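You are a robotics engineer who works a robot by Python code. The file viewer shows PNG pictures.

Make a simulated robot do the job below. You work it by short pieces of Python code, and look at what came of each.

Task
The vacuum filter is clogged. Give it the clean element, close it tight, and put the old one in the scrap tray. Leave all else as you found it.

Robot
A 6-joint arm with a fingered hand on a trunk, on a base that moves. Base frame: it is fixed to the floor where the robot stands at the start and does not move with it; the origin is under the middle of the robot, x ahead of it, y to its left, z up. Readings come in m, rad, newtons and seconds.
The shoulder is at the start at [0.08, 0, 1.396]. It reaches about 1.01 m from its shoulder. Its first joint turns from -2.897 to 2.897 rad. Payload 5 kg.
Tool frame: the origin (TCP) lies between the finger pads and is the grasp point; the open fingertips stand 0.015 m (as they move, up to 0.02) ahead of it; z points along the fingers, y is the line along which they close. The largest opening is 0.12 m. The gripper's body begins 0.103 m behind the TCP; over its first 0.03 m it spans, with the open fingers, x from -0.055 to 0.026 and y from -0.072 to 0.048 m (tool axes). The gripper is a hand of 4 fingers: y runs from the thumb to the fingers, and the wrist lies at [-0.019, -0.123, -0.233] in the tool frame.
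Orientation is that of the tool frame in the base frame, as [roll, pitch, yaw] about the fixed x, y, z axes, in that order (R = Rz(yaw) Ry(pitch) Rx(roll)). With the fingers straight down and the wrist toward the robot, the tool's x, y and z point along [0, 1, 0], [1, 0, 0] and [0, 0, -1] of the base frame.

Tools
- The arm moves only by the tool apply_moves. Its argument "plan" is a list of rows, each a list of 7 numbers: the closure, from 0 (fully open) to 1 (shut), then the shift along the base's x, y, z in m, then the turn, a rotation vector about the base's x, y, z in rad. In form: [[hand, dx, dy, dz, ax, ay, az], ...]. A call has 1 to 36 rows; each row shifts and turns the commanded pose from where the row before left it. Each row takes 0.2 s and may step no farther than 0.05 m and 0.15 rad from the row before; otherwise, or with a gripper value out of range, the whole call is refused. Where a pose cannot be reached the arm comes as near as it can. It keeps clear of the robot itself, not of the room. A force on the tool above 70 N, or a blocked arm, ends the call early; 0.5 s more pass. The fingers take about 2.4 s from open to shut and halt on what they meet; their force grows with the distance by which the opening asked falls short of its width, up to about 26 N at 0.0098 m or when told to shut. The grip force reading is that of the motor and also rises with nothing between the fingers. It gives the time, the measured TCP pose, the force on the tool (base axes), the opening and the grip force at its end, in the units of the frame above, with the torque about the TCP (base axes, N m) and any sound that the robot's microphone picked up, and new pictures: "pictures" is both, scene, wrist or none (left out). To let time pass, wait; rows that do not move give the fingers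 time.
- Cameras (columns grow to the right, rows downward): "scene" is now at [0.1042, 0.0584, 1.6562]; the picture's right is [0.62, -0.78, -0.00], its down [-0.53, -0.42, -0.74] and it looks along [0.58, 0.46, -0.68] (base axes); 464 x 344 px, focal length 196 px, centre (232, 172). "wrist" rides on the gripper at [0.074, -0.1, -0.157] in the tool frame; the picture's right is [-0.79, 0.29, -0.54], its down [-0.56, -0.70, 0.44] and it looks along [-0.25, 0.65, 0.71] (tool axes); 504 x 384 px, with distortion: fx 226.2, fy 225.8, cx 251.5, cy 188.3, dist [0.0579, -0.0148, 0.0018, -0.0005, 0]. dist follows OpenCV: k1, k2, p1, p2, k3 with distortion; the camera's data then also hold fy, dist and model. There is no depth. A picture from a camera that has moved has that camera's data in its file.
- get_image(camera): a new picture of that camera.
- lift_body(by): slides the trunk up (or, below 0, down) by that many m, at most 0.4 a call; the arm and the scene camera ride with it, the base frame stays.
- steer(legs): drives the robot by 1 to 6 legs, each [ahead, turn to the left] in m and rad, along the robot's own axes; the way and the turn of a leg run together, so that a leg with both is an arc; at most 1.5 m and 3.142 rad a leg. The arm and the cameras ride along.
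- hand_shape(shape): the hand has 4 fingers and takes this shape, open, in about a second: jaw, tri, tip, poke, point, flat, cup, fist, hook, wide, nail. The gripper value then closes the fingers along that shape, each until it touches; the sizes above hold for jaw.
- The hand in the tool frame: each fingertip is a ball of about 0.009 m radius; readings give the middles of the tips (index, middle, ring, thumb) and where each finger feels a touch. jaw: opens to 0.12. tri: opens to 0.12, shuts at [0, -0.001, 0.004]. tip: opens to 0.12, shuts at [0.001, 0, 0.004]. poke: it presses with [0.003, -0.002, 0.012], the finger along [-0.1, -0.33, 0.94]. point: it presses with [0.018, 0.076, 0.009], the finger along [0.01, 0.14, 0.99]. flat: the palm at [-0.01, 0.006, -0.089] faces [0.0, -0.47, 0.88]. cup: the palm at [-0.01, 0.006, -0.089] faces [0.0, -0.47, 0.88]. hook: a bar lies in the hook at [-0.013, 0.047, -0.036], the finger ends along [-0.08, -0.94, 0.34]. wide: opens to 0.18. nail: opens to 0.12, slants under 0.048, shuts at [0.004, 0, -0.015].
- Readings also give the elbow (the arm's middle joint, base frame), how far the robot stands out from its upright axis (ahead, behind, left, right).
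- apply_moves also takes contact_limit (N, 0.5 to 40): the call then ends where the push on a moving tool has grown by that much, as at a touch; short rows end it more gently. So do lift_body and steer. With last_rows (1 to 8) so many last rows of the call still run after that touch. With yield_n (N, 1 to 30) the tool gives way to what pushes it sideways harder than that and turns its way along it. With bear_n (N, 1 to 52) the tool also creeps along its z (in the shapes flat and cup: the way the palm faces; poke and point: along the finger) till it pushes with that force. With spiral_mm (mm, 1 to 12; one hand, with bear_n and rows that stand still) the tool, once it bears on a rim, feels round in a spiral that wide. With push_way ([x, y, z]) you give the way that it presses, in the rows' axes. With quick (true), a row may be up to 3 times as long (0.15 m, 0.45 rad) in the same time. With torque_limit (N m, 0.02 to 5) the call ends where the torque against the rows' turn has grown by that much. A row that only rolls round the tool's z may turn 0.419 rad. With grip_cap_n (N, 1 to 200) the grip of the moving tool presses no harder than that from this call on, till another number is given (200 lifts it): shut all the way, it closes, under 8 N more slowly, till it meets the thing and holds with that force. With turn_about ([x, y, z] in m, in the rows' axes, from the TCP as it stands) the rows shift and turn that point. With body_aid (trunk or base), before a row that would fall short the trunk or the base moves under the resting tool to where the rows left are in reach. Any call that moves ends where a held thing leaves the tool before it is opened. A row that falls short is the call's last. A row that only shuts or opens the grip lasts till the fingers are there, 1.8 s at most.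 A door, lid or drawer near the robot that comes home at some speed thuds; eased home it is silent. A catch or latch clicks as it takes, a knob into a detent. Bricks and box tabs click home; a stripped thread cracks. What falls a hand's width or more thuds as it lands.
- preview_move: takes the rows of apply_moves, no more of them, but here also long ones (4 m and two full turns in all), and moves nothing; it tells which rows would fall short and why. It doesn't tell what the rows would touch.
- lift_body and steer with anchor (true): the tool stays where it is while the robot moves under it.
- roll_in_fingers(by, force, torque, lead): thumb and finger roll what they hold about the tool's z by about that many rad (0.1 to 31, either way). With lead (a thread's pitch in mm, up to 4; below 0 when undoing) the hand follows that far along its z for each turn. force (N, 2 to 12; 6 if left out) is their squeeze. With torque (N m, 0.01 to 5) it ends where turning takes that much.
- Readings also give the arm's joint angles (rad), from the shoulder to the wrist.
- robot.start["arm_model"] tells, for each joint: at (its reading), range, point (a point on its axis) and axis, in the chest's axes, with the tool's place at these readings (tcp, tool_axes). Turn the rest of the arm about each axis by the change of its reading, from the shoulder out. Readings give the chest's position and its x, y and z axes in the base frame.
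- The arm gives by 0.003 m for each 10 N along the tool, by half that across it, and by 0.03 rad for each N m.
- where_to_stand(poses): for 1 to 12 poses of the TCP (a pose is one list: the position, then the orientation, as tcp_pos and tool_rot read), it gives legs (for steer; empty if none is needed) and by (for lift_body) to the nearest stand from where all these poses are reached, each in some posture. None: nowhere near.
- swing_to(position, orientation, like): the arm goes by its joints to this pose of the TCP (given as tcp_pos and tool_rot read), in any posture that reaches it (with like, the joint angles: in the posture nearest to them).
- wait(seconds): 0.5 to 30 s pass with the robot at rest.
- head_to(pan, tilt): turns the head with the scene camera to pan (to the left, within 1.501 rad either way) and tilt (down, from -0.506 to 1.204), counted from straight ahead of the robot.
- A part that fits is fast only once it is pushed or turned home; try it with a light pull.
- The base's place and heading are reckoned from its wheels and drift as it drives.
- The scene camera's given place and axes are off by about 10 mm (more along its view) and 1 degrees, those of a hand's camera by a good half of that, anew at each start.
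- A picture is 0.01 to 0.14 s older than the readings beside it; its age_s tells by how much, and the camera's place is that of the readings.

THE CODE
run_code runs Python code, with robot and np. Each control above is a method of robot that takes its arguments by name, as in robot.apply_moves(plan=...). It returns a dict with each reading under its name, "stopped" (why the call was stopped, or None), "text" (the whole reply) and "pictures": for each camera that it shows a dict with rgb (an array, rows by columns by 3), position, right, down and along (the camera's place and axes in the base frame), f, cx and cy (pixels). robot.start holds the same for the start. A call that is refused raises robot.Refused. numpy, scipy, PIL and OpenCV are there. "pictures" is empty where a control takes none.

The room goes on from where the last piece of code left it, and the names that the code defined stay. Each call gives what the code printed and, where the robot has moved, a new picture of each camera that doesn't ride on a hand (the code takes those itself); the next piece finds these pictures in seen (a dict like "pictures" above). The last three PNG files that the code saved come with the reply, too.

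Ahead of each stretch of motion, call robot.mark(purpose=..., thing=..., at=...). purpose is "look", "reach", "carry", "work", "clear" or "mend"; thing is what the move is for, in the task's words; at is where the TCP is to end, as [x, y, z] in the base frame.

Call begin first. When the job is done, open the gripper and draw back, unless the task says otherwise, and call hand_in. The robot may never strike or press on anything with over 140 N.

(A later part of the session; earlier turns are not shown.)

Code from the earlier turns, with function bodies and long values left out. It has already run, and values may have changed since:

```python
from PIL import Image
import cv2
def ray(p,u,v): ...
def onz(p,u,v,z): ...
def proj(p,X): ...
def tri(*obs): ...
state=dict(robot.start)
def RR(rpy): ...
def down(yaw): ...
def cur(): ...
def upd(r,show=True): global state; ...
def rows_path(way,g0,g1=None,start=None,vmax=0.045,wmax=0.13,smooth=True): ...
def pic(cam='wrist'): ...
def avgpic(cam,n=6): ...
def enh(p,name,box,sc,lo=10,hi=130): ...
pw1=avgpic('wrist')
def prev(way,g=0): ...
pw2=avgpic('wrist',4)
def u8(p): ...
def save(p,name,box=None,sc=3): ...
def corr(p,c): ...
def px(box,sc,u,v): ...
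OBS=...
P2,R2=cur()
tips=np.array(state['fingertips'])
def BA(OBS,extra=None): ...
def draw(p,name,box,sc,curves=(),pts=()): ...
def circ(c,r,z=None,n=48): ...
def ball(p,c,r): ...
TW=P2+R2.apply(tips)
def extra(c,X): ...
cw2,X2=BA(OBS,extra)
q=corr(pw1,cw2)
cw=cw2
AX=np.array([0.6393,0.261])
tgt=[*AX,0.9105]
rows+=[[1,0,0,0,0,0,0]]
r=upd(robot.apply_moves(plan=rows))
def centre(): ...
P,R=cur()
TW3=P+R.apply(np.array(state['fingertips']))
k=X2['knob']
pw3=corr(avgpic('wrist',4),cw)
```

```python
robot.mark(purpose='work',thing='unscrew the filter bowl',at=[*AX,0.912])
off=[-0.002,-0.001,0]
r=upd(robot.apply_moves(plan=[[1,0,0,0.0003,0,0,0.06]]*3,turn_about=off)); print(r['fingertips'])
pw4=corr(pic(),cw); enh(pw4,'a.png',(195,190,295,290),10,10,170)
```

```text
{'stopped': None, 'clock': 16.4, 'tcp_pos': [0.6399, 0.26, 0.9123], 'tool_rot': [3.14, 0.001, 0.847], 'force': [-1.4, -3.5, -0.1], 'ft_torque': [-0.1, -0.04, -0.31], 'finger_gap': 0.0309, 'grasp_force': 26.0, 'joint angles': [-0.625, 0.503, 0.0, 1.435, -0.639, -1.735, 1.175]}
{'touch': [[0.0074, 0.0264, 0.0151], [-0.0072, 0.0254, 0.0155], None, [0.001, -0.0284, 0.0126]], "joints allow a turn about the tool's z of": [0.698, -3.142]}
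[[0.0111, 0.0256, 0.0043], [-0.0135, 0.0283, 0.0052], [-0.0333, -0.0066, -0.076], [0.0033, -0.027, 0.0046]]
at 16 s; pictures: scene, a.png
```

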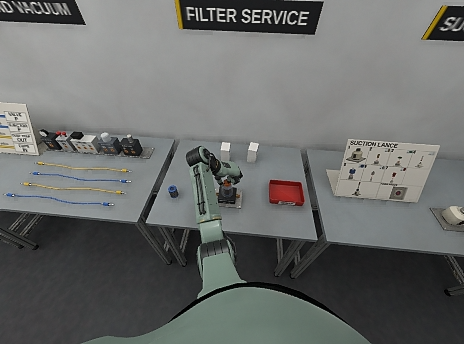

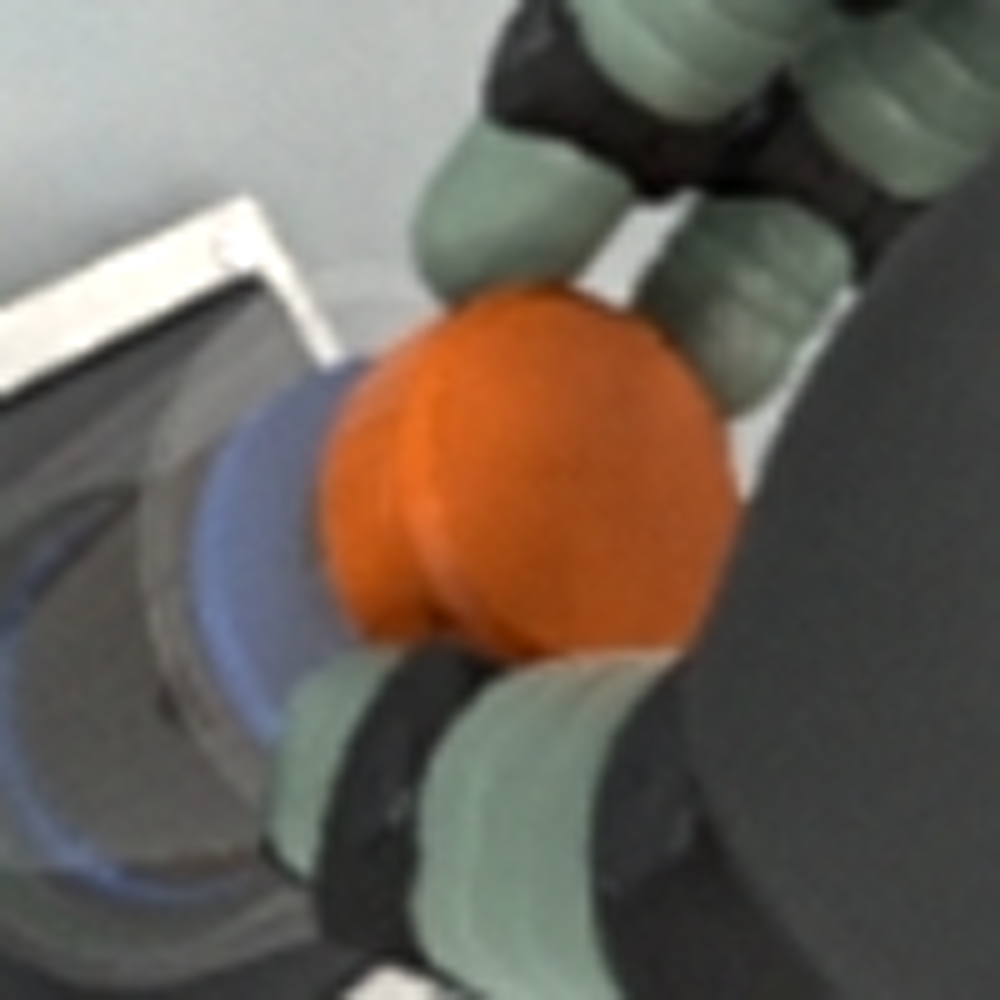

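```python
r=upd(robot.apply_moves(plan=[[1,0,0,0.0001,0,0,a] for a in (0.1,0.15,0.2,0.15,0.1)],torque_limit=0.9)); print(r['fingertips'])
pw5=corr(pic(),cw); enh(pw5,'a.png',(165,180,295,310),8,10,170)
```

```text
{'stopped': None, 'clock': 17.8, 'tcp_pos': [0.6399, 0.262, 0.912], 'tool_rot': [3.135, 0.005, 1.557], 'force': [-2.2, 2.0, -1.1], 'ft_torque': [0.02, -0.04, -0.05], 'finger_gap': 0.0262, 'grasp_force': 25.8, 'joint angles': [-0.513, 0.356, 0.0, 1.676, -0.318, -1.456, 0.469]}
{'touch': [[0.009, 0.0148, 0.0052], [-0.0094, 0.0158, 0.0032], None, [0.0016, -0.0185, 0.003]], "joints allow a turn about the tool's z of": [1.396, -2.443]}
[[0.0115, 0.0201, 0.0042], [-0.0121, 0.021, 0.0032], [-0.0331, -0.0046, -0.0782], [0.0028, -0.0244, 0.0024]]
at 18 s; pictures: scene, a.png
```

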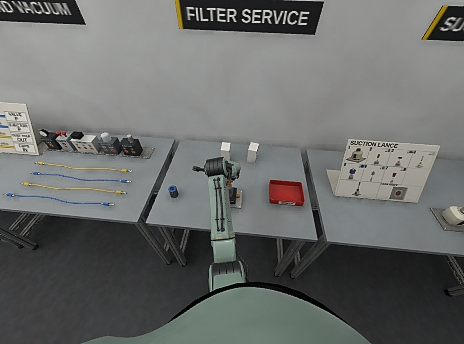

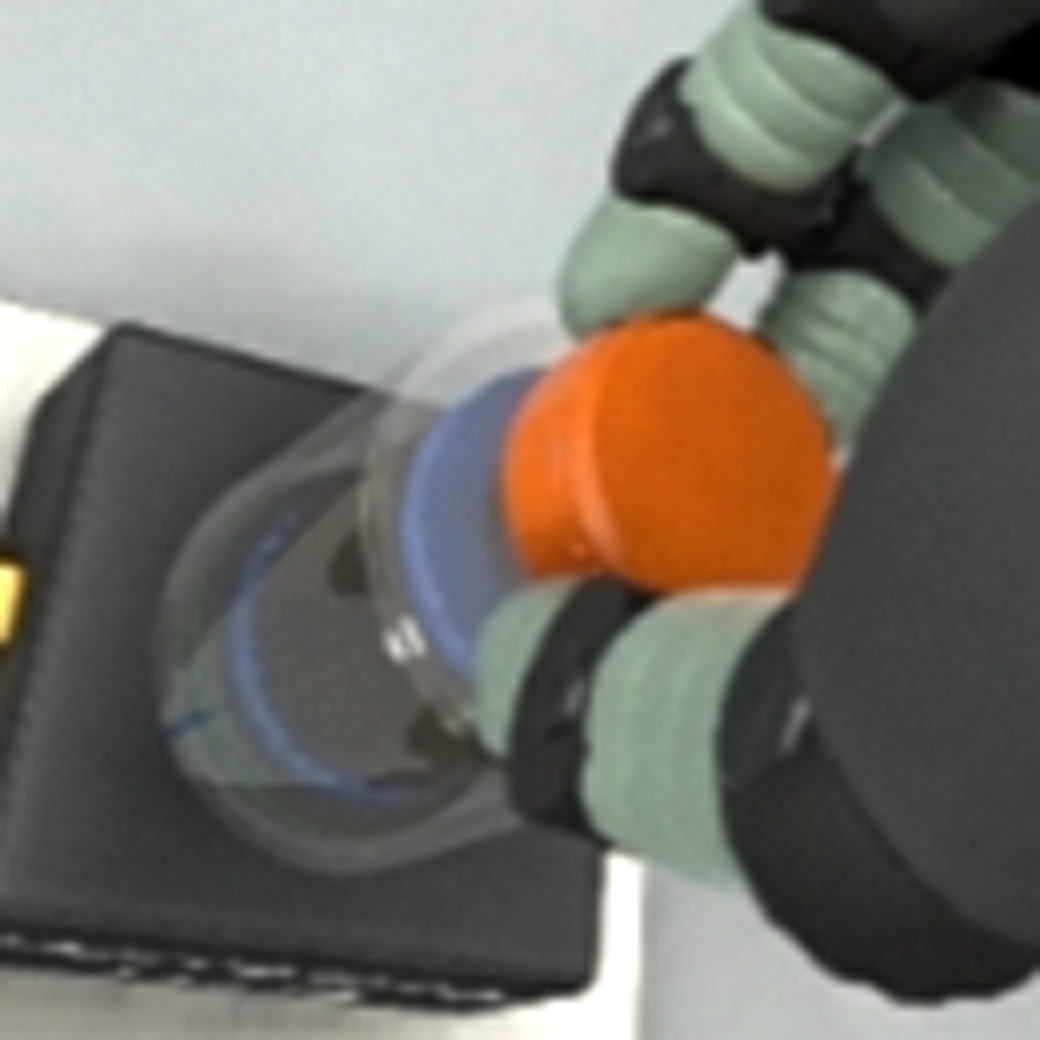

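```python
def turn_rows(total,lead,g=1,wmax=0.33):
    n=int(np.ceil(abs(total)/wmax))+1
    w=np.ones(n); w[0]=w[-1]=0.5; w=w/w.sum()*total
    return [[g,0,0,float(a*lead/(2*np.pi)),0,0,float(a)] for a in w]
rows=turn_rows(2.0,0.002)
rows=[[g,0,0,0,0,0,a] for g,_,_,_,_,_,a in rows]
print(robot.preview_move(plan=rows)['text'])
r=upd(robot.apply_moves(plan=rows,torque_limit=0.9)); print(r['fingertips'])
pw6=corr(avgpic('wrist',3),cw); enh(pw6,'a.png',(165,180,295,310),8,10,170); save(pw6,'b.png',None,2.5)
```

```text
every row is in reach
fingertips at the last pose, as now bent (base frame): [[0.622, 0.275, 0.906], [0.643, 0.286, 0.909], [0.673, 0.27, 0.99], [0.648, 0.238, 0.909]]
{'stopped': None, 'clock': 19.7, 'tcp_pos': [0.6406, 0.2617, 0.9125], 'tool_rot': [3.135, 0.003, -2.732], 'force': [-6.2, -0.1, 2.1], 'ft_torque': [0.08, 0.09, -0.07], 'finger_gap': 0.0255, 'grasp_force': 26.2, 'joint angles': [-0.241, 0.745, 0.0, 1.0, 0.665, -1.81, -1.599]}
{'touch': [[0.0101, 0.0157, 0.0053], [-0.0098, 0.0166, 0.0043], None, [0.0023, -0.0169, 0.0033]], "joints allow a turn about the tool's z of": [3.491, -0.524]}
[[0.0126, 0.021, 0.005], [-0.0121, 0.021, 0.0032], [-0.0331, -0.0046, -0.0782], [0.0028, -0.0244, 0.0024]]
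at 20 s; pictures: scene, a.png, b.png
```

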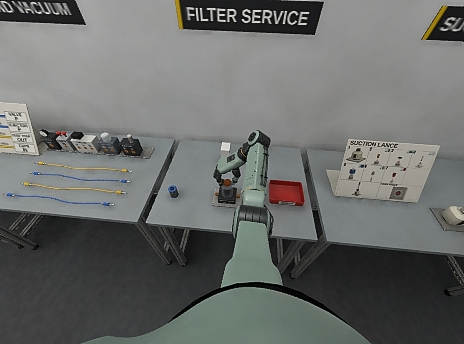

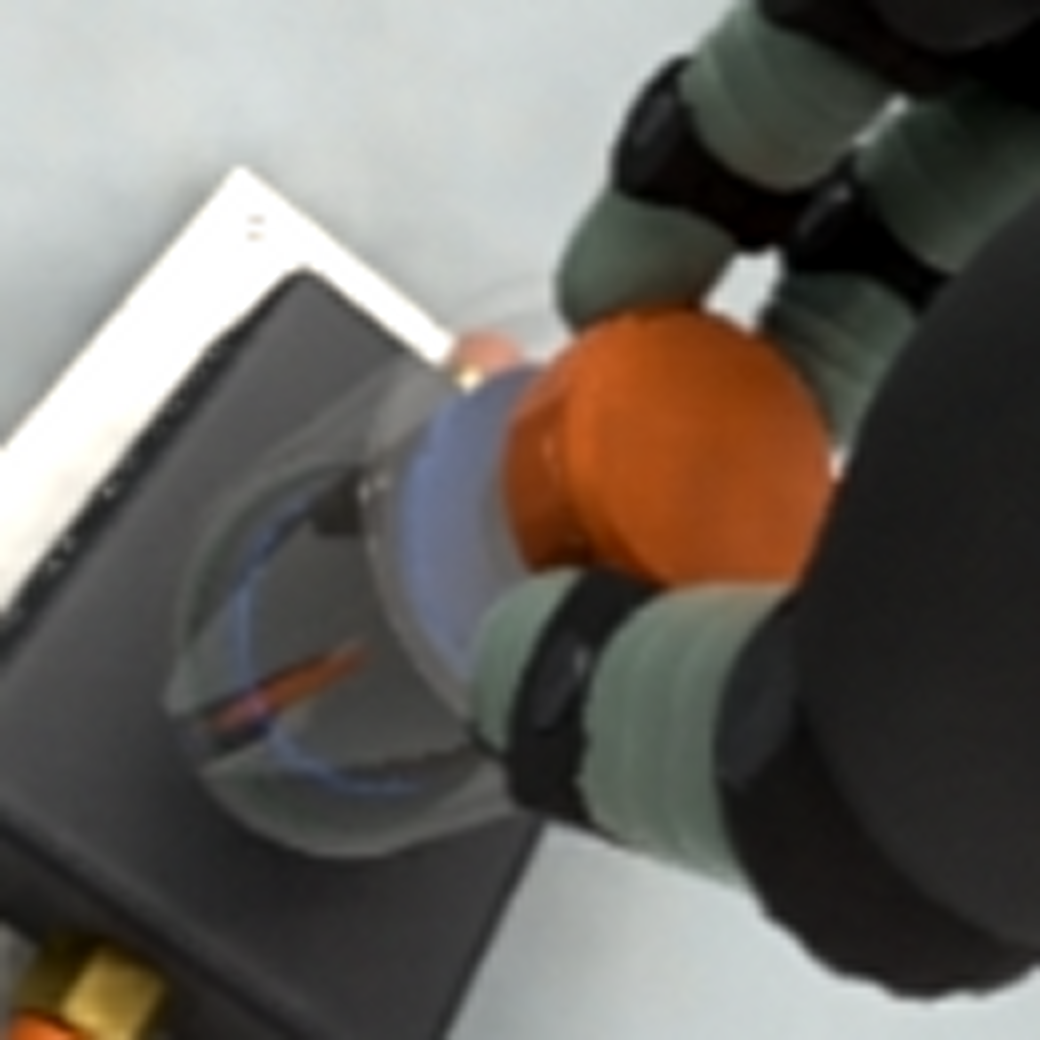

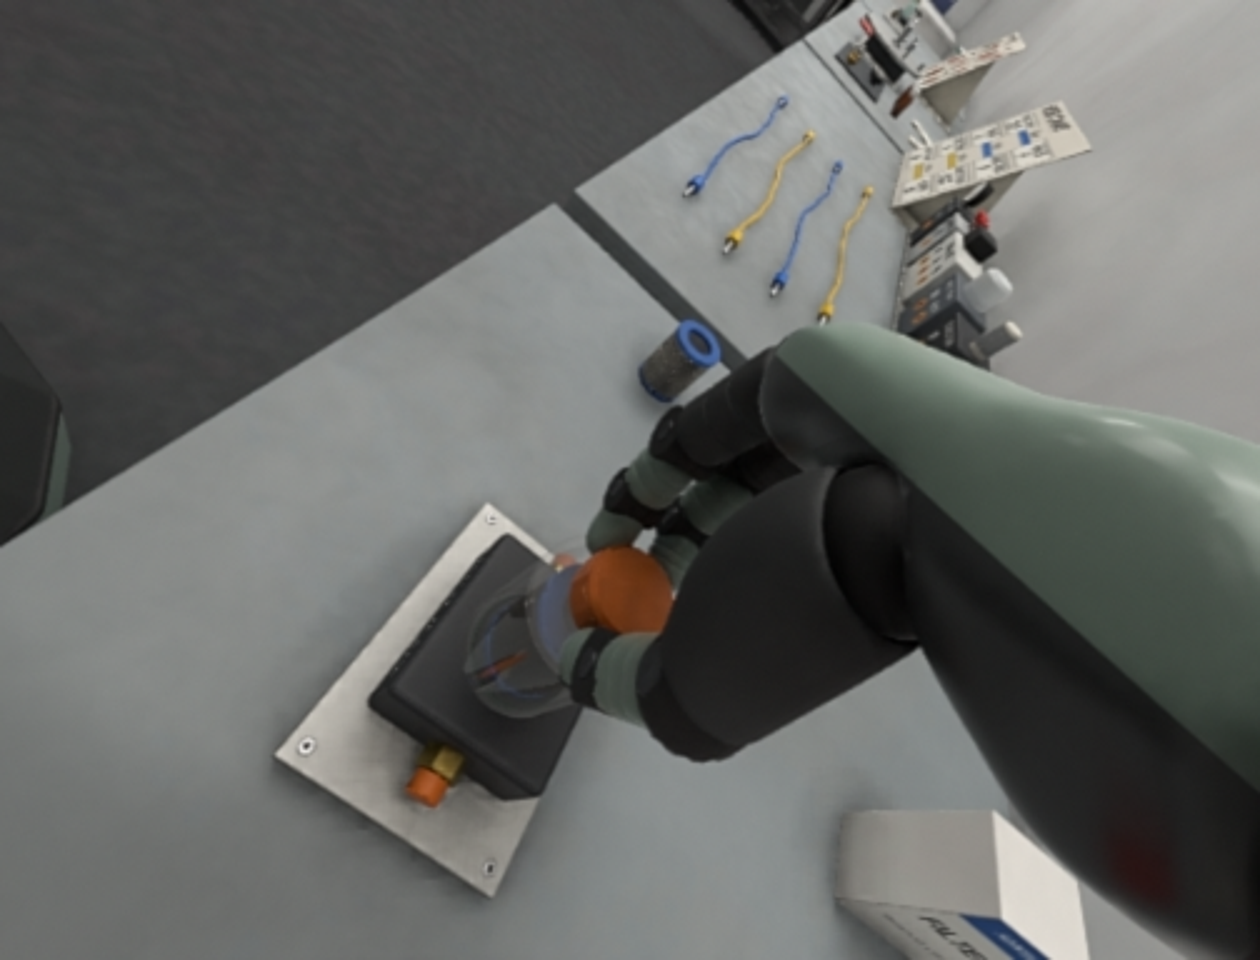

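```python
r=upd(robot.apply_moves(plan=[[1,0,0,0.002,0,0,0]]*2,contact_limit=7)); print(r['fingertips'])
pw7=corr(avgpic('wrist',3),cw); enh(pw7,'a.png',(165,180,295,310),8,10,170); save(pw7,'b.png',(320,310,450,384),8)
```

```text
{'stopped': None, 'clock': 20.4, 'tcp_pos': [0.6398, 0.2601, 0.9129], 'tool_rot': [3.136, 0.0, -2.734], 'force': [-3.8, -0.5, -4.5], 'ft_torque': [0.13, 0.04, -0.03], 'finger_gap': 0.0249, 'grasp_force': 26.2, 'joint angles': [-0.241, 0.745, 0.0, 1.004, 0.663, -1.813, -1.593]}
{'touch': [[0.01, 0.0162, 0.0052], [-0.0094, 0.0163, 0.0039], None, [0.0023, -0.0172, 0.0036]], "joints allow a turn about the tool's z of": [3.316, -0.524]}
[[0.0133, 0.021, 0.0048], [-0.0115, 0.021, 0.0042], [-0.0331, -0.0046, -0.0782], [0.0028, -0.0244, 0.0024]]
at 20 s; pictures: scene, a.png, b.png
```

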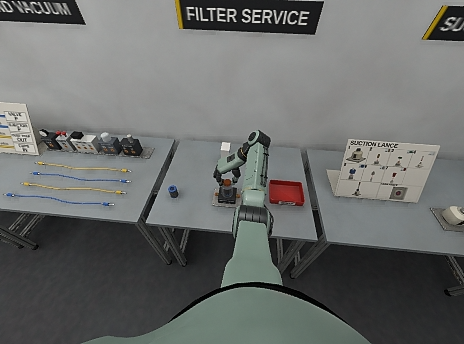

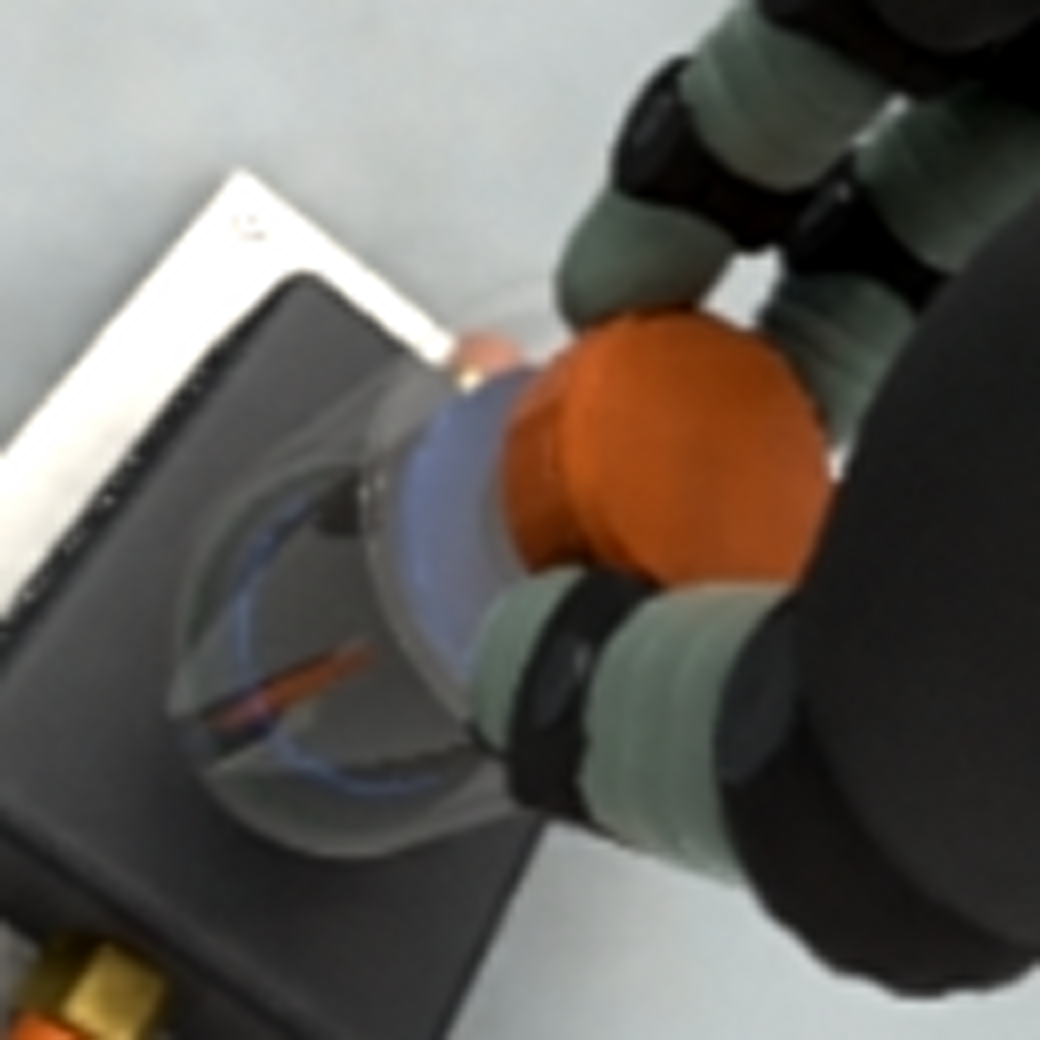

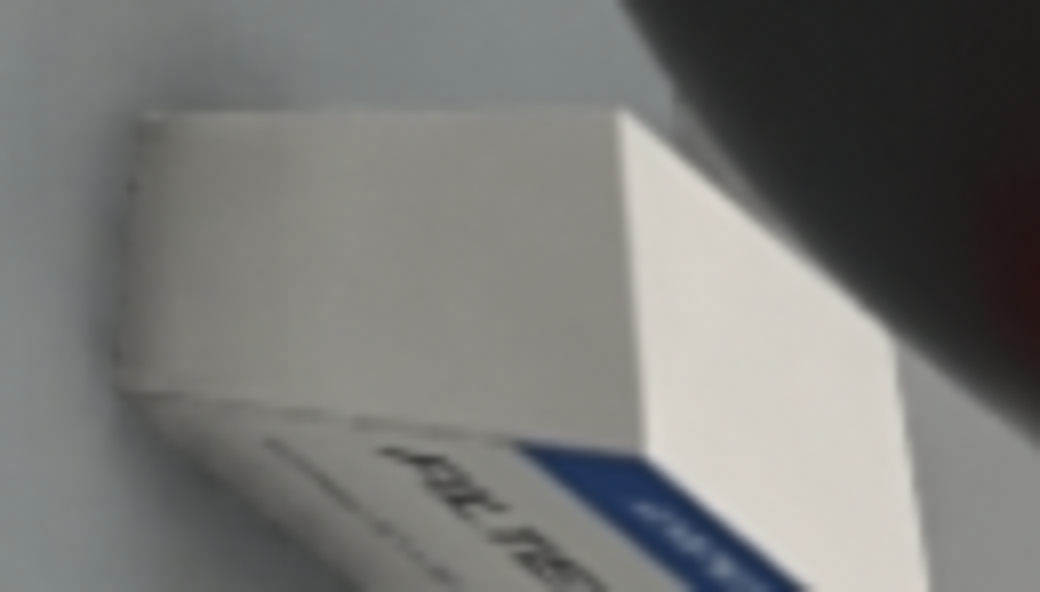

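```python
def regrip_rows(back,dz=0,go=0.58):
    rows=[[go,0,0,0,0,0,0]]
    t=turn_rows(back,0,go,0.4)
    for x in t: x[3]=dz/len(t)
    return rows+t+[[1,0,0,0,0,0,0]]
r=upd(robot.apply_moves(plan=regrip_rows(-3.0,-0.0015))); print(r['fingertips'])
r=upd(robot.apply_moves(plan=turn_rows(3.0,0.008),torque_limit=0.6)); print(r['fingertips'])
pw8=corr(avgpic('wrist',3),cw); enh(pw8,'a.png',(165,180,295,310),8,10,170)
```

```text
{'stopped': None, 'clock': 26.8, 'tcp_pos': [0.6408, 0.2621, 0.9127], 'tool_rot': [3.139, 0.006, 0.556], 'force': [0.9, -0.7, 0.5], 'ft_torque': [0.02, -0.01, 0.03], 'finger_gap': 0.0281, 'grasp_force': 18.4, 'joint angles': [-0.639, 0.602, 0.0, 1.271, -0.679, -1.864, 1.449]}
{'touch': [[0.0083, 0.0146, 0.0043], [-0.0091, 0.0156, 0.0044], None, [-0.0004, -0.0184, 0.0026]], "joints allow a turn about the tool's z of": [0.349, -3.491]}
[[0.0107, 0.0197, 0.005], [-0.0115, 0.021, 0.0042], [-0.0335, -0.0081, -0.0712], [0.0, -0.0252, 0.0031]]
{'stopped': None, 'clock': 29.5, 'tcp_pos': [0.6391, 0.2623, 0.9158], 'tool_rot': [-3.14, 0.001, -2.728], 'force': [-4.7, 1.4, -3.0], 'ft_torque': [0.02, 0.06, -0.05], 'finger_gap': 0.0255, 'grasp_force': 25.8, 'joint angles': [-0.244, 0.744, 0.0, 1.016, 0.66, -1.82, -1.592]}
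{'touch': [[0.0093, 0.0154, 0.0047], [-0.0089, 0.0151, 0.0033], None, [0.001, -0.0183, 0.0031]], "joints allow a turn about the tool's z of": [3.316, -0.524]}
[[0.0124, 0.0208, 0.0053], [-0.0115, 0.021, 0.0042], [-0.0325, -0.0046, -0.0773], [0.001, -0.0251, 0.003]]
at 29 s; pictures: scene, a.png
```

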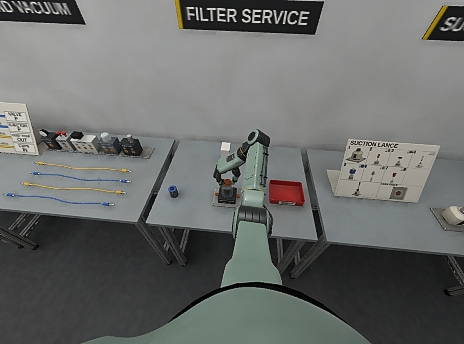

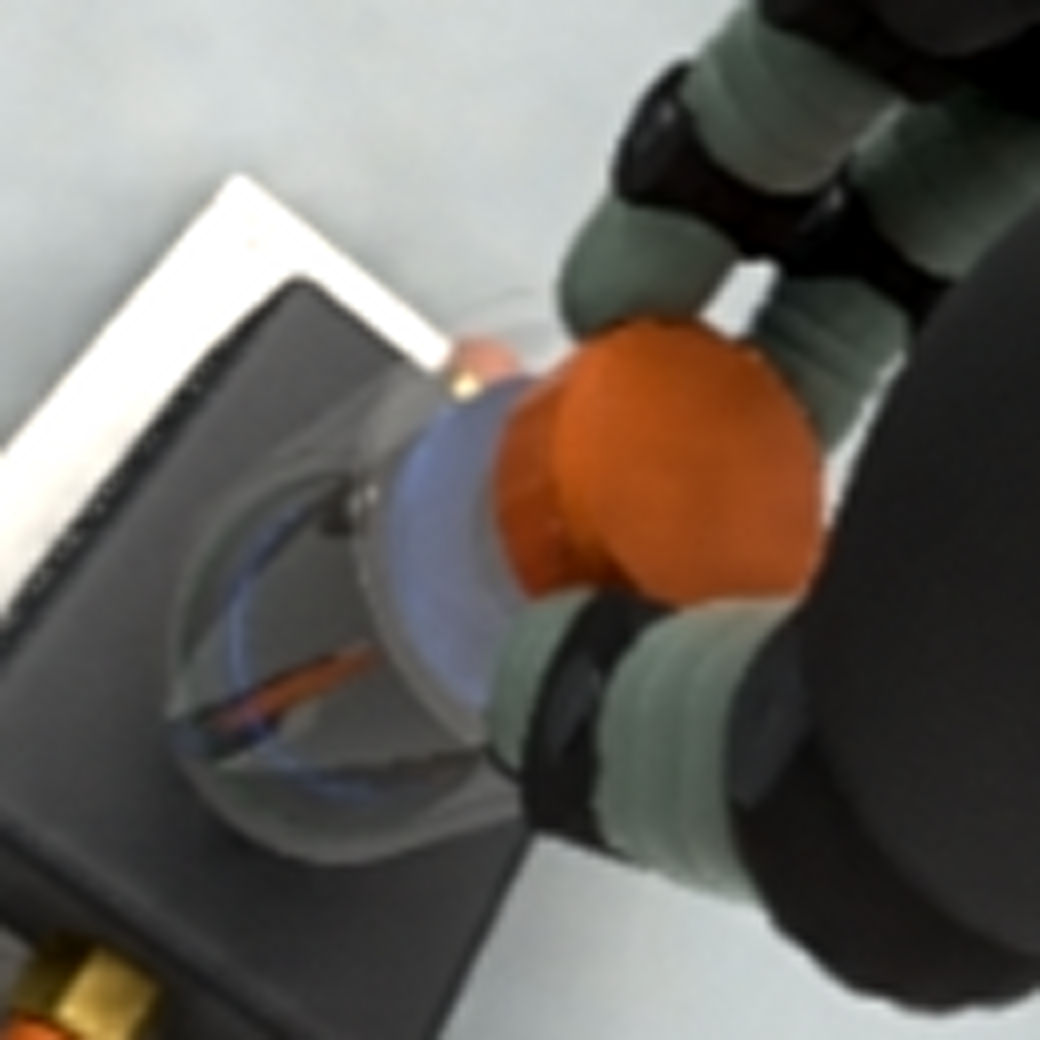

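```python
r=upd(robot.apply_moves(plan=regrip_rows(-3.0,-0.0025)),False); print(r['tcp_pos'],r['force'],r['fingertips'])
r=upd(robot.apply_moves(plan=turn_rows(3.0,0.009),torque_limit=0.6)); print(r['fingertips'])
pw9=corr(avgpic('wrist',3),cw); enh(pw9,'a.png',(165,180,295,310),8,10,170)
```

```text
[0.6412, 0.2632, 0.9146] [0.9, 0.1, 0.4] [[0.0119, 0.0209, 0.0041], [-0.0107, 0.0225, 0.004], [-0.0324, -0.0079, -0.068], [0.0011, -0.026, 0.0029]]
{'stopped': None, 'clock': 38.5, 'tcp_pos': [0.6384, 0.2619, 0.9162], 'tool_rot': [-3.142, 0.003, -2.729], 'force': [-4.3, 2.1, -5.2], 'ft_torque': [0.03, 0.07, -0.06], 'finger_gap': 0.0264, 'grasp_force': 26.4, 'joint angles': [-0.244, 0.744, 0.0, 1.021, 0.661, -1.826, -1.587]}
{'touch': [[0.0079, 0.015, 0.0039], [-0.0088, 0.0157, 0.0036], None, [0.0001, -0.0176, 0.0025]], "joints allow a turn about the tool's z of": [3.316, -0.524]}
[[0.0115, 0.0201, 0.0048], [-0.0111, 0.0204, 0.0044], [-0.0325, -0.0043, -0.0775], [0.0011, -0.0243, 0.0033]]
at 39 s; pictures: scene, a.png
```

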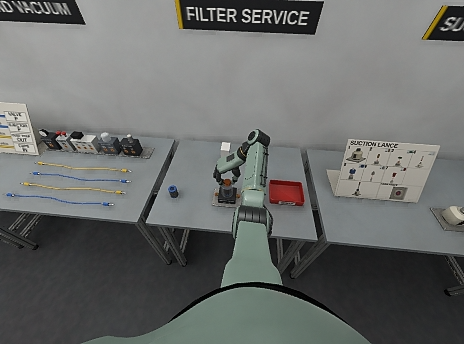

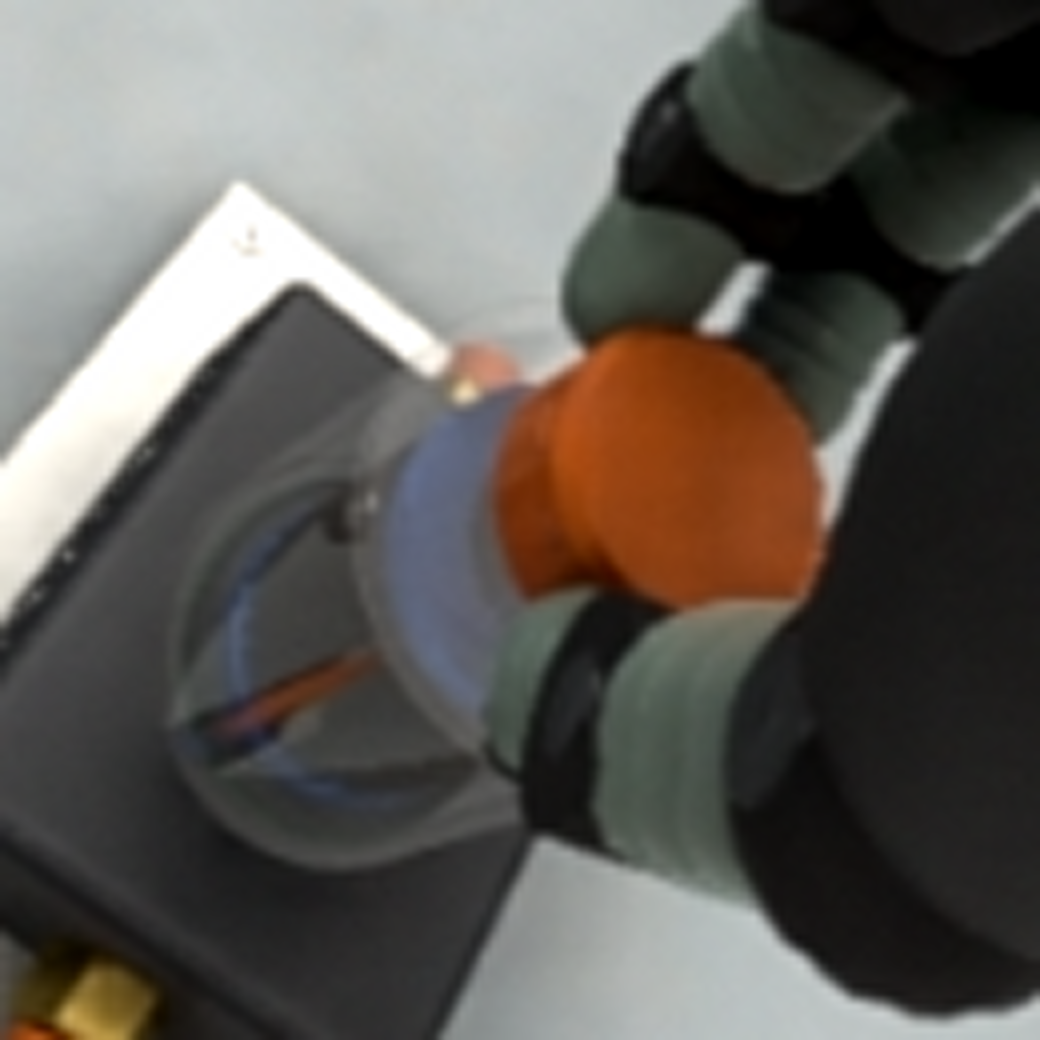

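```python
box=(200,200,290,280)
ims=[]
for q in (pw6,pw8,pw9):
    a=np.clip((q['rgb'].astype(float)-10)/140,0,1)[box[1]:box[3],box[0]:box[2]]
    ims.append(cv2.resize(a,None,fx=7,fy=7,interpolation=cv2.INTER_CUBIC))
Image.fromarray((np.clip(np.hstack(ims),0,1)*255).astype(np.uint8)).save('a.png')
def edge_left(q,row,chan):
    a=q['rgb'].astype(float)
    m=(a[...,0]-a[...,2]) if chan=='o' else (a[...,2]-a[...,0])
    m=m[row-1:row+2].mean(0)
    seg=m[205:245]; th=seg.max()*0.5; i=np.argmax(seg>th); return 205+i-(seg[i]-th)/(seg[i]-seg[i-1])
for q in (pw5,pw6,pw7,pw8,pw9):
    lo=min(edge_left(q,r_,'o') for r_ in range(232,246)); lb=min(edge_left(q,r_,'b') for r_ in range(238,254))
    zs=np.arange(0.88,0.92,0.0005)
    uo=np.array([proj(q,circ(AX,0.0175,z))[:,0].min() for z in zs]); 
    zb=np.arange(0.86,0.91,0.0005); ub=np.array([proj(q,circ(AX,0.021,z))[:,0].min() for z in zb])
    print(round(lo,2),round(lb,2),np.interp(lo,uo,zs).round(4),np.interp(lb,ub,zb).round(4))
```

```text
227.57 214.51 0.9017 0.8829
228.05 214.63 0.9031 0.8836
227.83 214.41 0.9025 0.8828
226.77 213.21 0.9028 0.8824
226.89 213.03 0.9042 0.8831
at 39 s; pictures: a.png
```

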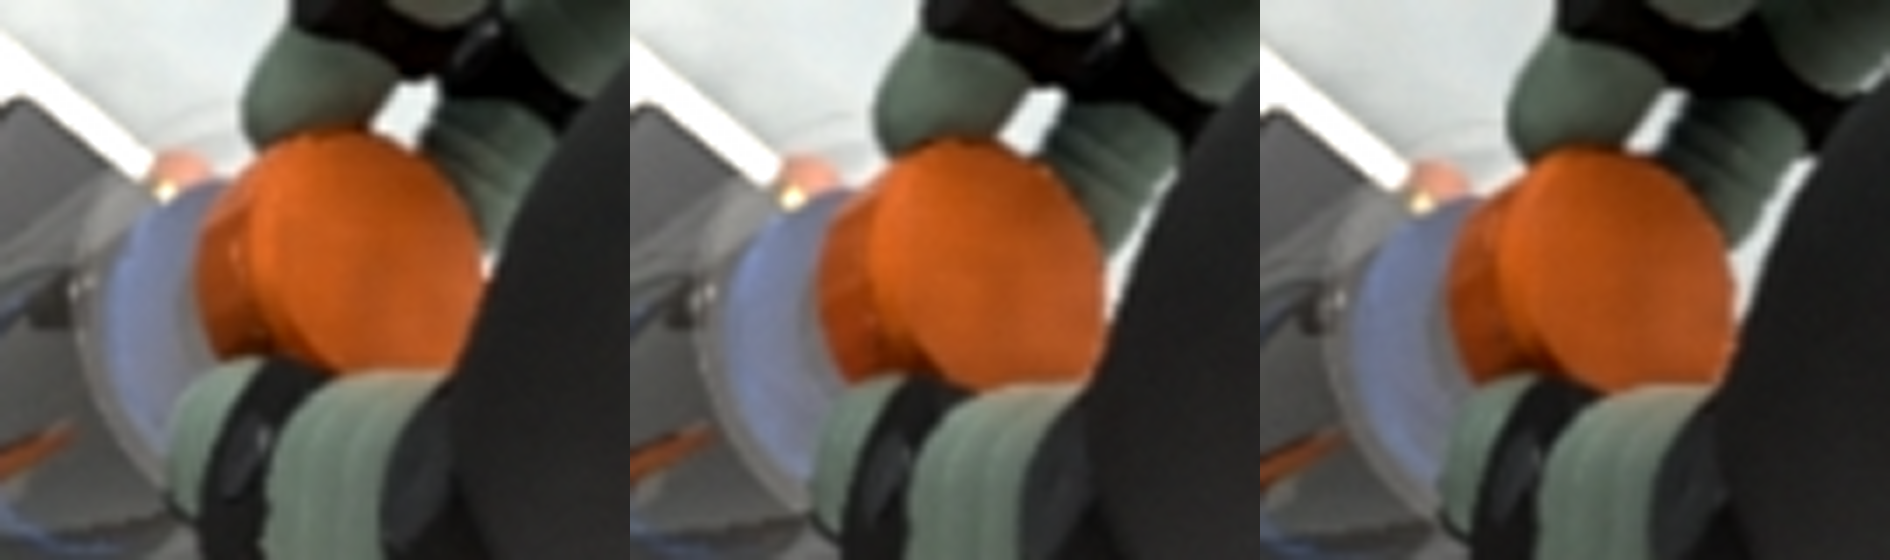

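```python
total=8.9
def yaw_now():
    y=state['tool_rot'][2]-np.pi/2
    return (y+np.pi)%(2*np.pi)-np.pi
for i in range(2):
    back=-1.2-yaw_now()
    r=upd(robot.apply_moves(plan=regrip_rows(back,-0.0037 if i==0 else -0.0034)),False); print(r['stopped'],r['tcp_pos'],r['force'],r['fingertips'])
    r=upd(robot.apply_moves(plan=turn_rows(3.3,0.0082),torque_limit=0.6)); total+=3.3
    if r['stopped'] or r['force'][2]>-2.5: break
print(total)
pw10=corr(avgpic('wrist',3),cw); enh(pw10,'a.png',(165,180,295,310),8,10,170)
```

```text
None [0.6409, 0.2623, 0.9163] [-0.9, 0.2, 0.8] [[0.0119, 0.0215, 0.0049], [-0.0107, 0.0231, 0.0051], [-0.0331, -0.0078, -0.0658], [-0.0001, -0.0256, 0.0027]]
{'stopped': None, 'clock': 47.7, 'tcp_pos': [0.6394, 0.2612, 0.9173], 'tool_rot': [3.139, 0.008, -2.612], 'force': [-5.7, 1.6, -4.4], 'ft_torque': [0.01, 0.06, -0.03], 'finger_gap': 0.0253, 'grasp_force': 26.1, 'joint angles': [-0.25, 0.789, 0.0, 0.937, 0.653, -1.855, -1.707]}
{'touch': [[0.0076, 0.0163, 0.0052], [-0.0089, 0.0155, 0.0051], None, [0.0006, -0.0167, 0.0027]], "joints allow a turn about the tool's z of": [3.491, -0.524]}
None [0.6414, 0.261, 0.9171] [0.1, -1.0, 0.0] [[0.011, 0.0208, 0.0051], [-0.0108, 0.0217, 0.0039], [-0.0324, -0.0091, -0.0658], [0.0, -0.0267, 0.0031]]
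{'stopped': None, 'clock': 57.0, 'tcp_pos': [0.641, 0.2622, 0.9174], 'tool_rot': [3.137, 0.012, -2.613], 'force': [-3.6, 1.3, -3.3], 'ft_torque': [0.06, 0.02, -0.06], 'finger_gap': 0.024, 'grasp_force': 25.2, 'joint angles': [-0.251, 0.787, 0.0, 0.942, 0.653, -1.855, -1.705]}
{'touch': [[0.0089, 0.0162, 0.0036], [-0.0079, 0.0164, 0.0046], None, [0.0023, -0.0183, 0.0031]], "joints allow a turn about the tool's z of": [3.491, -0.524]}
15.5
at 57 s; pictures: scene, a.png
```

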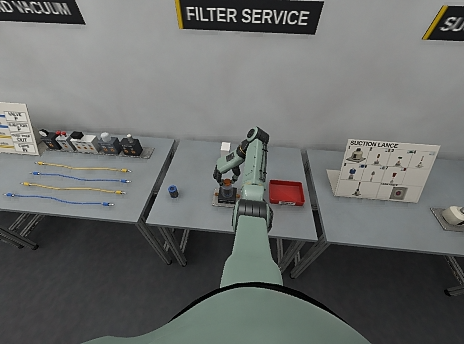

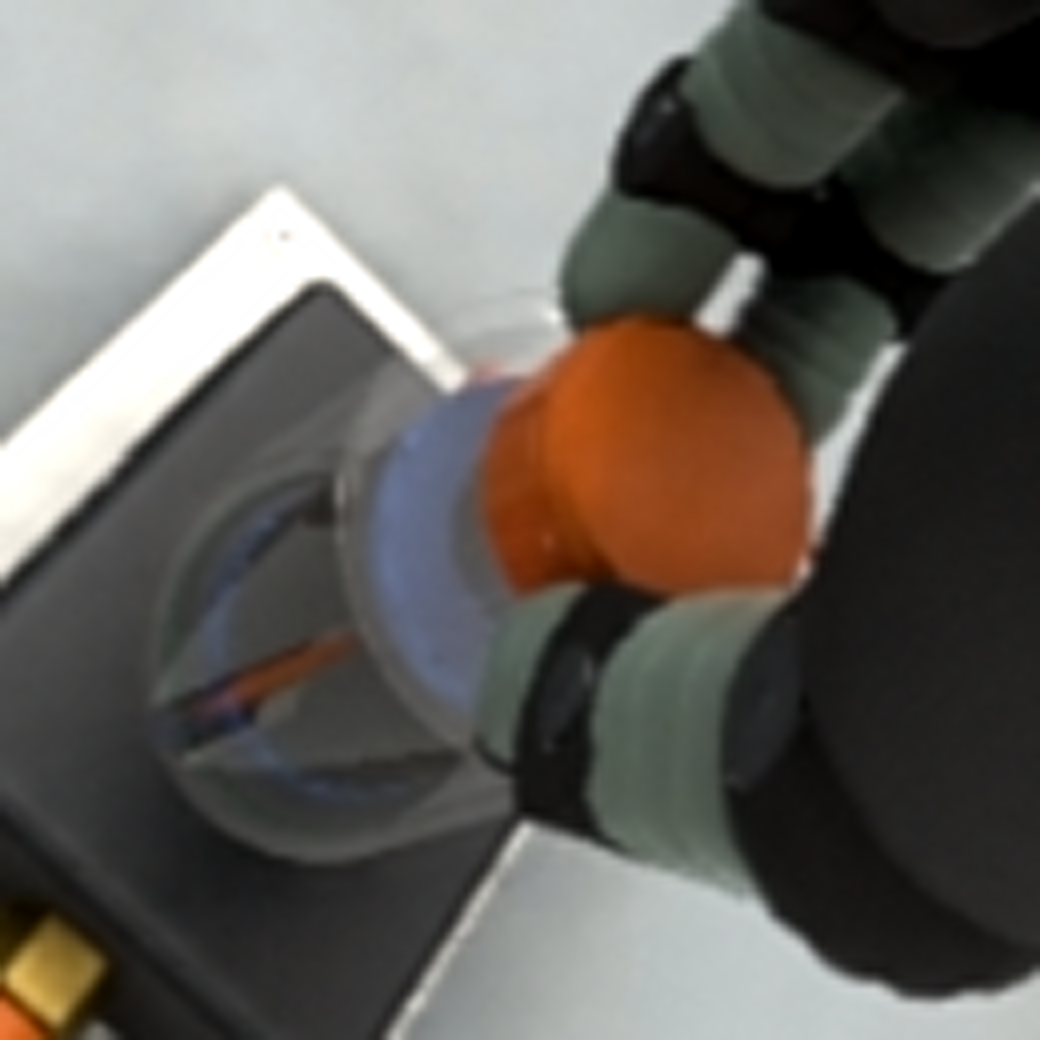

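```python
def rise(q):
    lo=min(edge_left(q,r_,'o') for r_ in range(232,246)); lb=min(edge_left(q,r_,'b') for r_ in range(238,254))
    zs=np.arange(0.88,0.93,0.0005)
    uo=np.array([proj(q,circ(AX,0.0175,z))[:,0].min() for z in zs]); 
    zb=np.arange(0.86,0.91,0.0005); ub=np.array([proj(q,circ(AX,0.021,z))[:,0].min() for z in zb])
    a,b=np.interp(lo,uo,zs),np.interp(lb,ub,zb); return round(a,4),round(b,4),round(a-b,4)
print(rise(pw10))
r=upd(robot.apply_moves(plan=regrip_rows(-1.2-yaw_now(),-0.0034)),False); print(r['stopped'],r['tcp_pos'],r['force'],r['fingertips'])
r=upd(robot.apply_moves(plan=turn_rows(3.3,0.0086),torque_limit=0.6)); total+=3.3
pw11=corr(avgpic('wrist',3),cw); enh(pw11,'a.png',(165,180,295,310),8,10,170); print(total,rise(pw11))
```

```text
(np.float64(0.9058), np.float64(0.8843), np.float64(0.0215))
None [0.6386, 0.2635, 0.918] [-0.7, 0.2, -0.3] [[0.0123, 0.0209, 0.0043], [-0.011, 0.0226, 0.0047], [-0.0328, -0.0085, -0.0713], [-0.0007, -0.0242, 0.0039]]
{'stopped': None, 'clock': 66.4, 'tcp_pos': [0.6397, 0.2615, 0.9192], 'tool_rot': [3.137, 0.004, -2.611], 'force': [-1.6, 0.6, -4.9], 'ft_torque': [0.06, 0.1, -0.03], 'finger_gap': 0.0239, 'grasp_force': 26.2, 'joint angles': [-0.251, 0.796, 0.0, 0.93, 0.651, -1.859, -1.703]}
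{'touch': [[0.0096, 0.0156, 0.005], [-0.0085, 0.0177, 0.0048], None, [0.0016, -0.017, 0.003]], "joints allow a turn about the tool's z of": [3.491, -0.524]}
18.8 (np.float64(0.9066), np.float64(0.884), np.float64(0.0226))
at 66 s; pictures: scene, a.png
```

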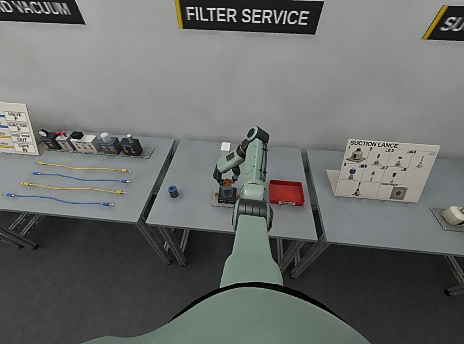

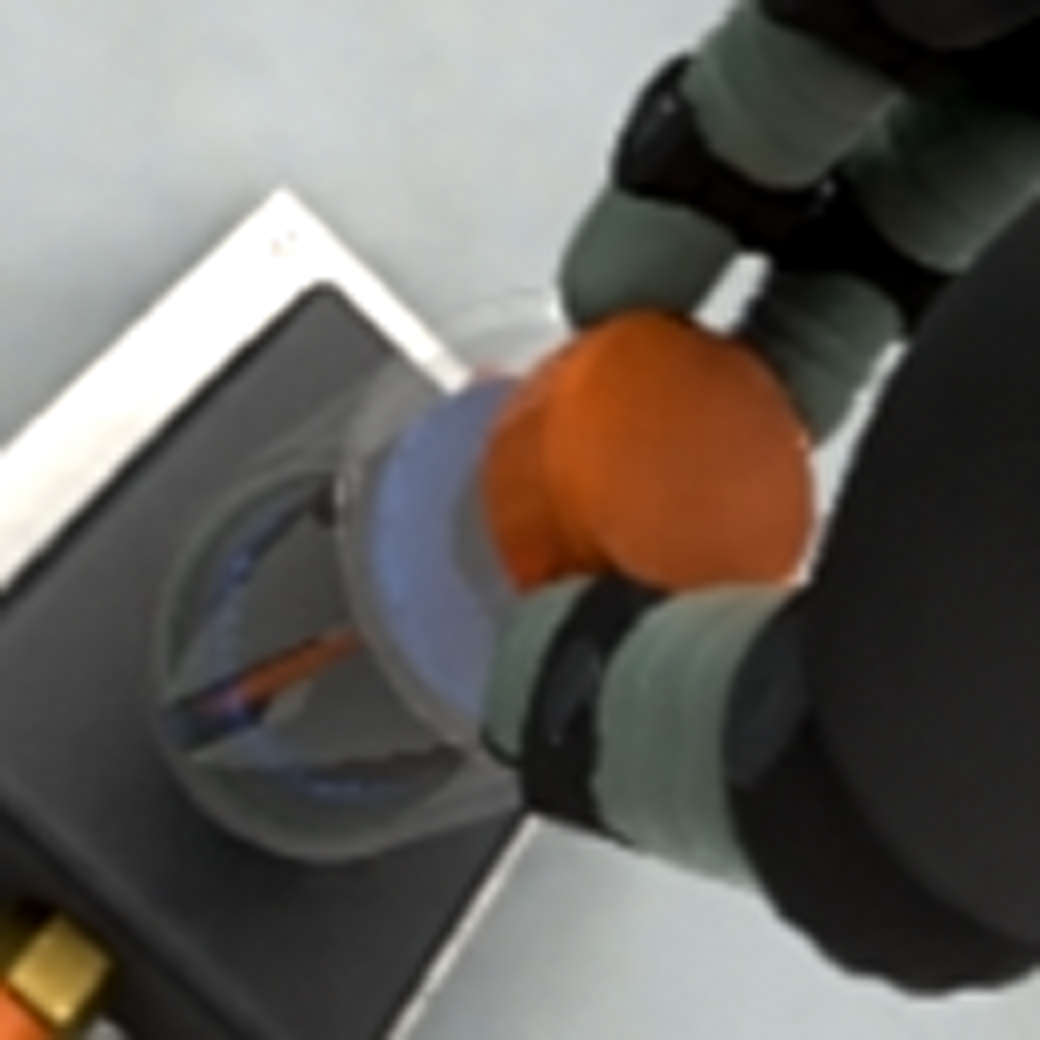

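```python
for i in range(3):
    r=upd(robot.apply_moves(plan=regrip_rows(-1.2-yaw_now(),-0.0043 if i==0 else -0.0038)),False); print(r['stopped'],r['tcp_pos'],r['force'],r['fingertips'])
    r=upd(robot.apply_moves(plan=turn_rows(3.3,0.0086),torque_limit=0.6)); total+=3.3
    pw11=corr(avgpic('wrist',2),cw); print(total,rise(pw11))
    if r['stopped'] or r['force'][2]>-2.5: break
enh(pw11,'a.png',(165,180,295,310),8,10,170)
```

```text
None [0.6426, 0.2631, 0.9173] [1.3, 0.2, -0.3] [[0.0117, 0.0189, 0.0038], [-0.0121, 0.0226, 0.0037], [-0.0331, -0.0072, -0.0719], [-0.0004, -0.0253, 0.0028]]
{'stopped': None, 'clock': 75.5, 'tcp_pos': [0.6395, 0.2612, 0.9205], 'tool_rot': [-3.142, 0.004, -2.612], 'force': [-3.6, -1.0, -2.7], 'ft_torque': [0.06, 0.04, -0.03], 'finger_gap': 0.024, 'grasp_force': 26.4, 'joint angles': [-0.253, 0.791, 0.0, 0.941, 0.649, -1.862, -1.7]}
{'touch': [[0.0078, 0.0149, 0.0052], [-0.0087, 0.0155, 0.0035], None, [0.0009, -0.0184, 0.0024]], "joints allow a turn about the tool's z of": [3.491, -0.524]}
22.1 (np.float64(0.9053), np.float64(0.8826), np.float64(0.0227))
None [0.6418, 0.2622, 0.9193] [0.2, -0.3, 0.4] [[0.0117, 0.0189, 0.0038], [-0.0109, 0.0223, 0.0037], [-0.0328, -0.0078, -0.0703], [0.0013, -0.0248, 0.0024]]
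{'stopped': None, 'clock': 84.5, 'tcp_pos': [0.6392, 0.2613, 0.9207], 'tool_rot': [3.141, 0.002, -2.614], 'force': [-3.9, -0.1, -4.4], 'ft_torque': [0.06, 0.07, -0.02], 'finger_gap': 0.0232, 'grasp_force': 26.1, 'joint angles': [-0.253, 0.792, 0.0, 0.941, 0.653, -1.862, -1.696]}
{'touch': [[0.009, 0.0145, 0.0048], [-0.0083, 0.0162, 0.0037], None, [0.0005, -0.0184, 0.0024]], "joints allow a turn about the tool's z of": [3.491, -0.524]}
25.400000000000002 (np.float64(0.905), np.float64(0.8814), np.float64(0.0235))
None [0.6404, 0.2607, 0.9208] [0.6, -0.4, 0.2] [[0.0112, 0.0211, 0.0041], [-0.011, 0.0217, 0.0055], [-0.033, -0.008, -0.0668], [-0.0001, -0.0293, 0.0036]]
{'stopped': None, 'clock': 93.9, 'tcp_pos': [0.6408, 0.2621, 0.924], 'tool_rot': [3.14, 0.003, -2.609], 'force': [-3.1, 0.6, -0.2], 'ft_torque': [0.02, 0.01, -0.02], 'finger_gap': 0.0253, 'grasp_force': 25.7, 'joint angles': [-0.253, 0.798, 0.0, 0.939, 0.653, -1.869, -1.696]}
{'touch': [[0.0081, 0.0162, 0.0051], [-0.0099, 0.0145, 0.0037], None, [0.0013, -0.0176, 0.0033]], "joints allow a turn about the tool's z of": [3.491, -0.524]}
28.700000000000003 (np.float64(0.9129), np.float64(0.8862), np.float64(0.0267))
at 94 s; pictures: scene, a.png
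```

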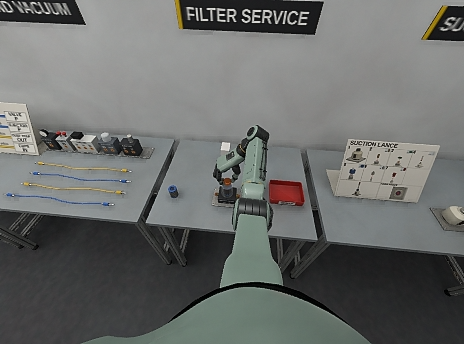

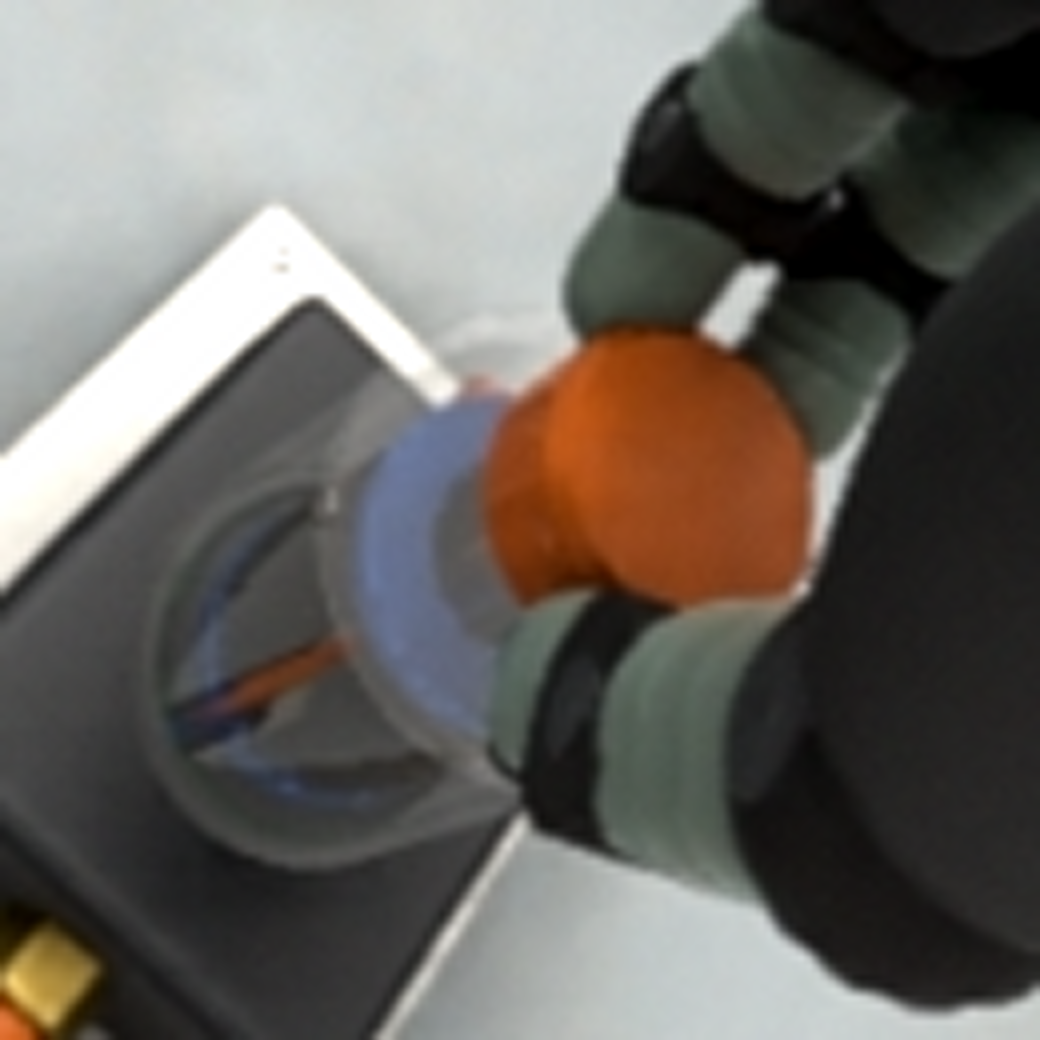

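```python
P,R=cur(); nutoff_pose=(P.copy(),R); tips_nut=np.array(state['fingertips'])
robot.mark(purpose='carry',thing='bowl nut',at=[P[0],P[1],P[2]+0.035])
r=upd(robot.apply_moves(plan=[[1,-0.001,0,0.005,0,0,0]]+[[1,0,0,0.006,0,0,0]]*5,contact_limit=6))
pw12=corr(avgpic('wrist',3),cw); enh(pw12,'a.png',(155,180,295,320),8,10,170)
ps=avgpic('scene',3); save(ps,'b.png',(200,155,260,215),14)
```

```text
{'stopped': None, 'clock': 95.7, 'tcp_pos': [0.6402, 0.2623, 0.9597], 'tool_rot': [3.141, 0.002, -2.611], 'force': [0.6, 0.0, -0.3], 'ft_torque': [0.01, -0.01, 0.0], 'finger_gap': 0.0273, 'grasp_force': 18.6, 'joint angles': [-0.253, 0.81, 0.0, 1.023, 0.67, -1.943, -1.632]}
{'touch': [[0.0093, 0.015, 0.005], [-0.0077, 0.017, 0.0039], None, [-0.0001, -0.018, 0.0035]], "joints allow a turn about the tool's z of": [3.142, -0.698]}
at 96 s; pictures: scene, a.png, b.png
```

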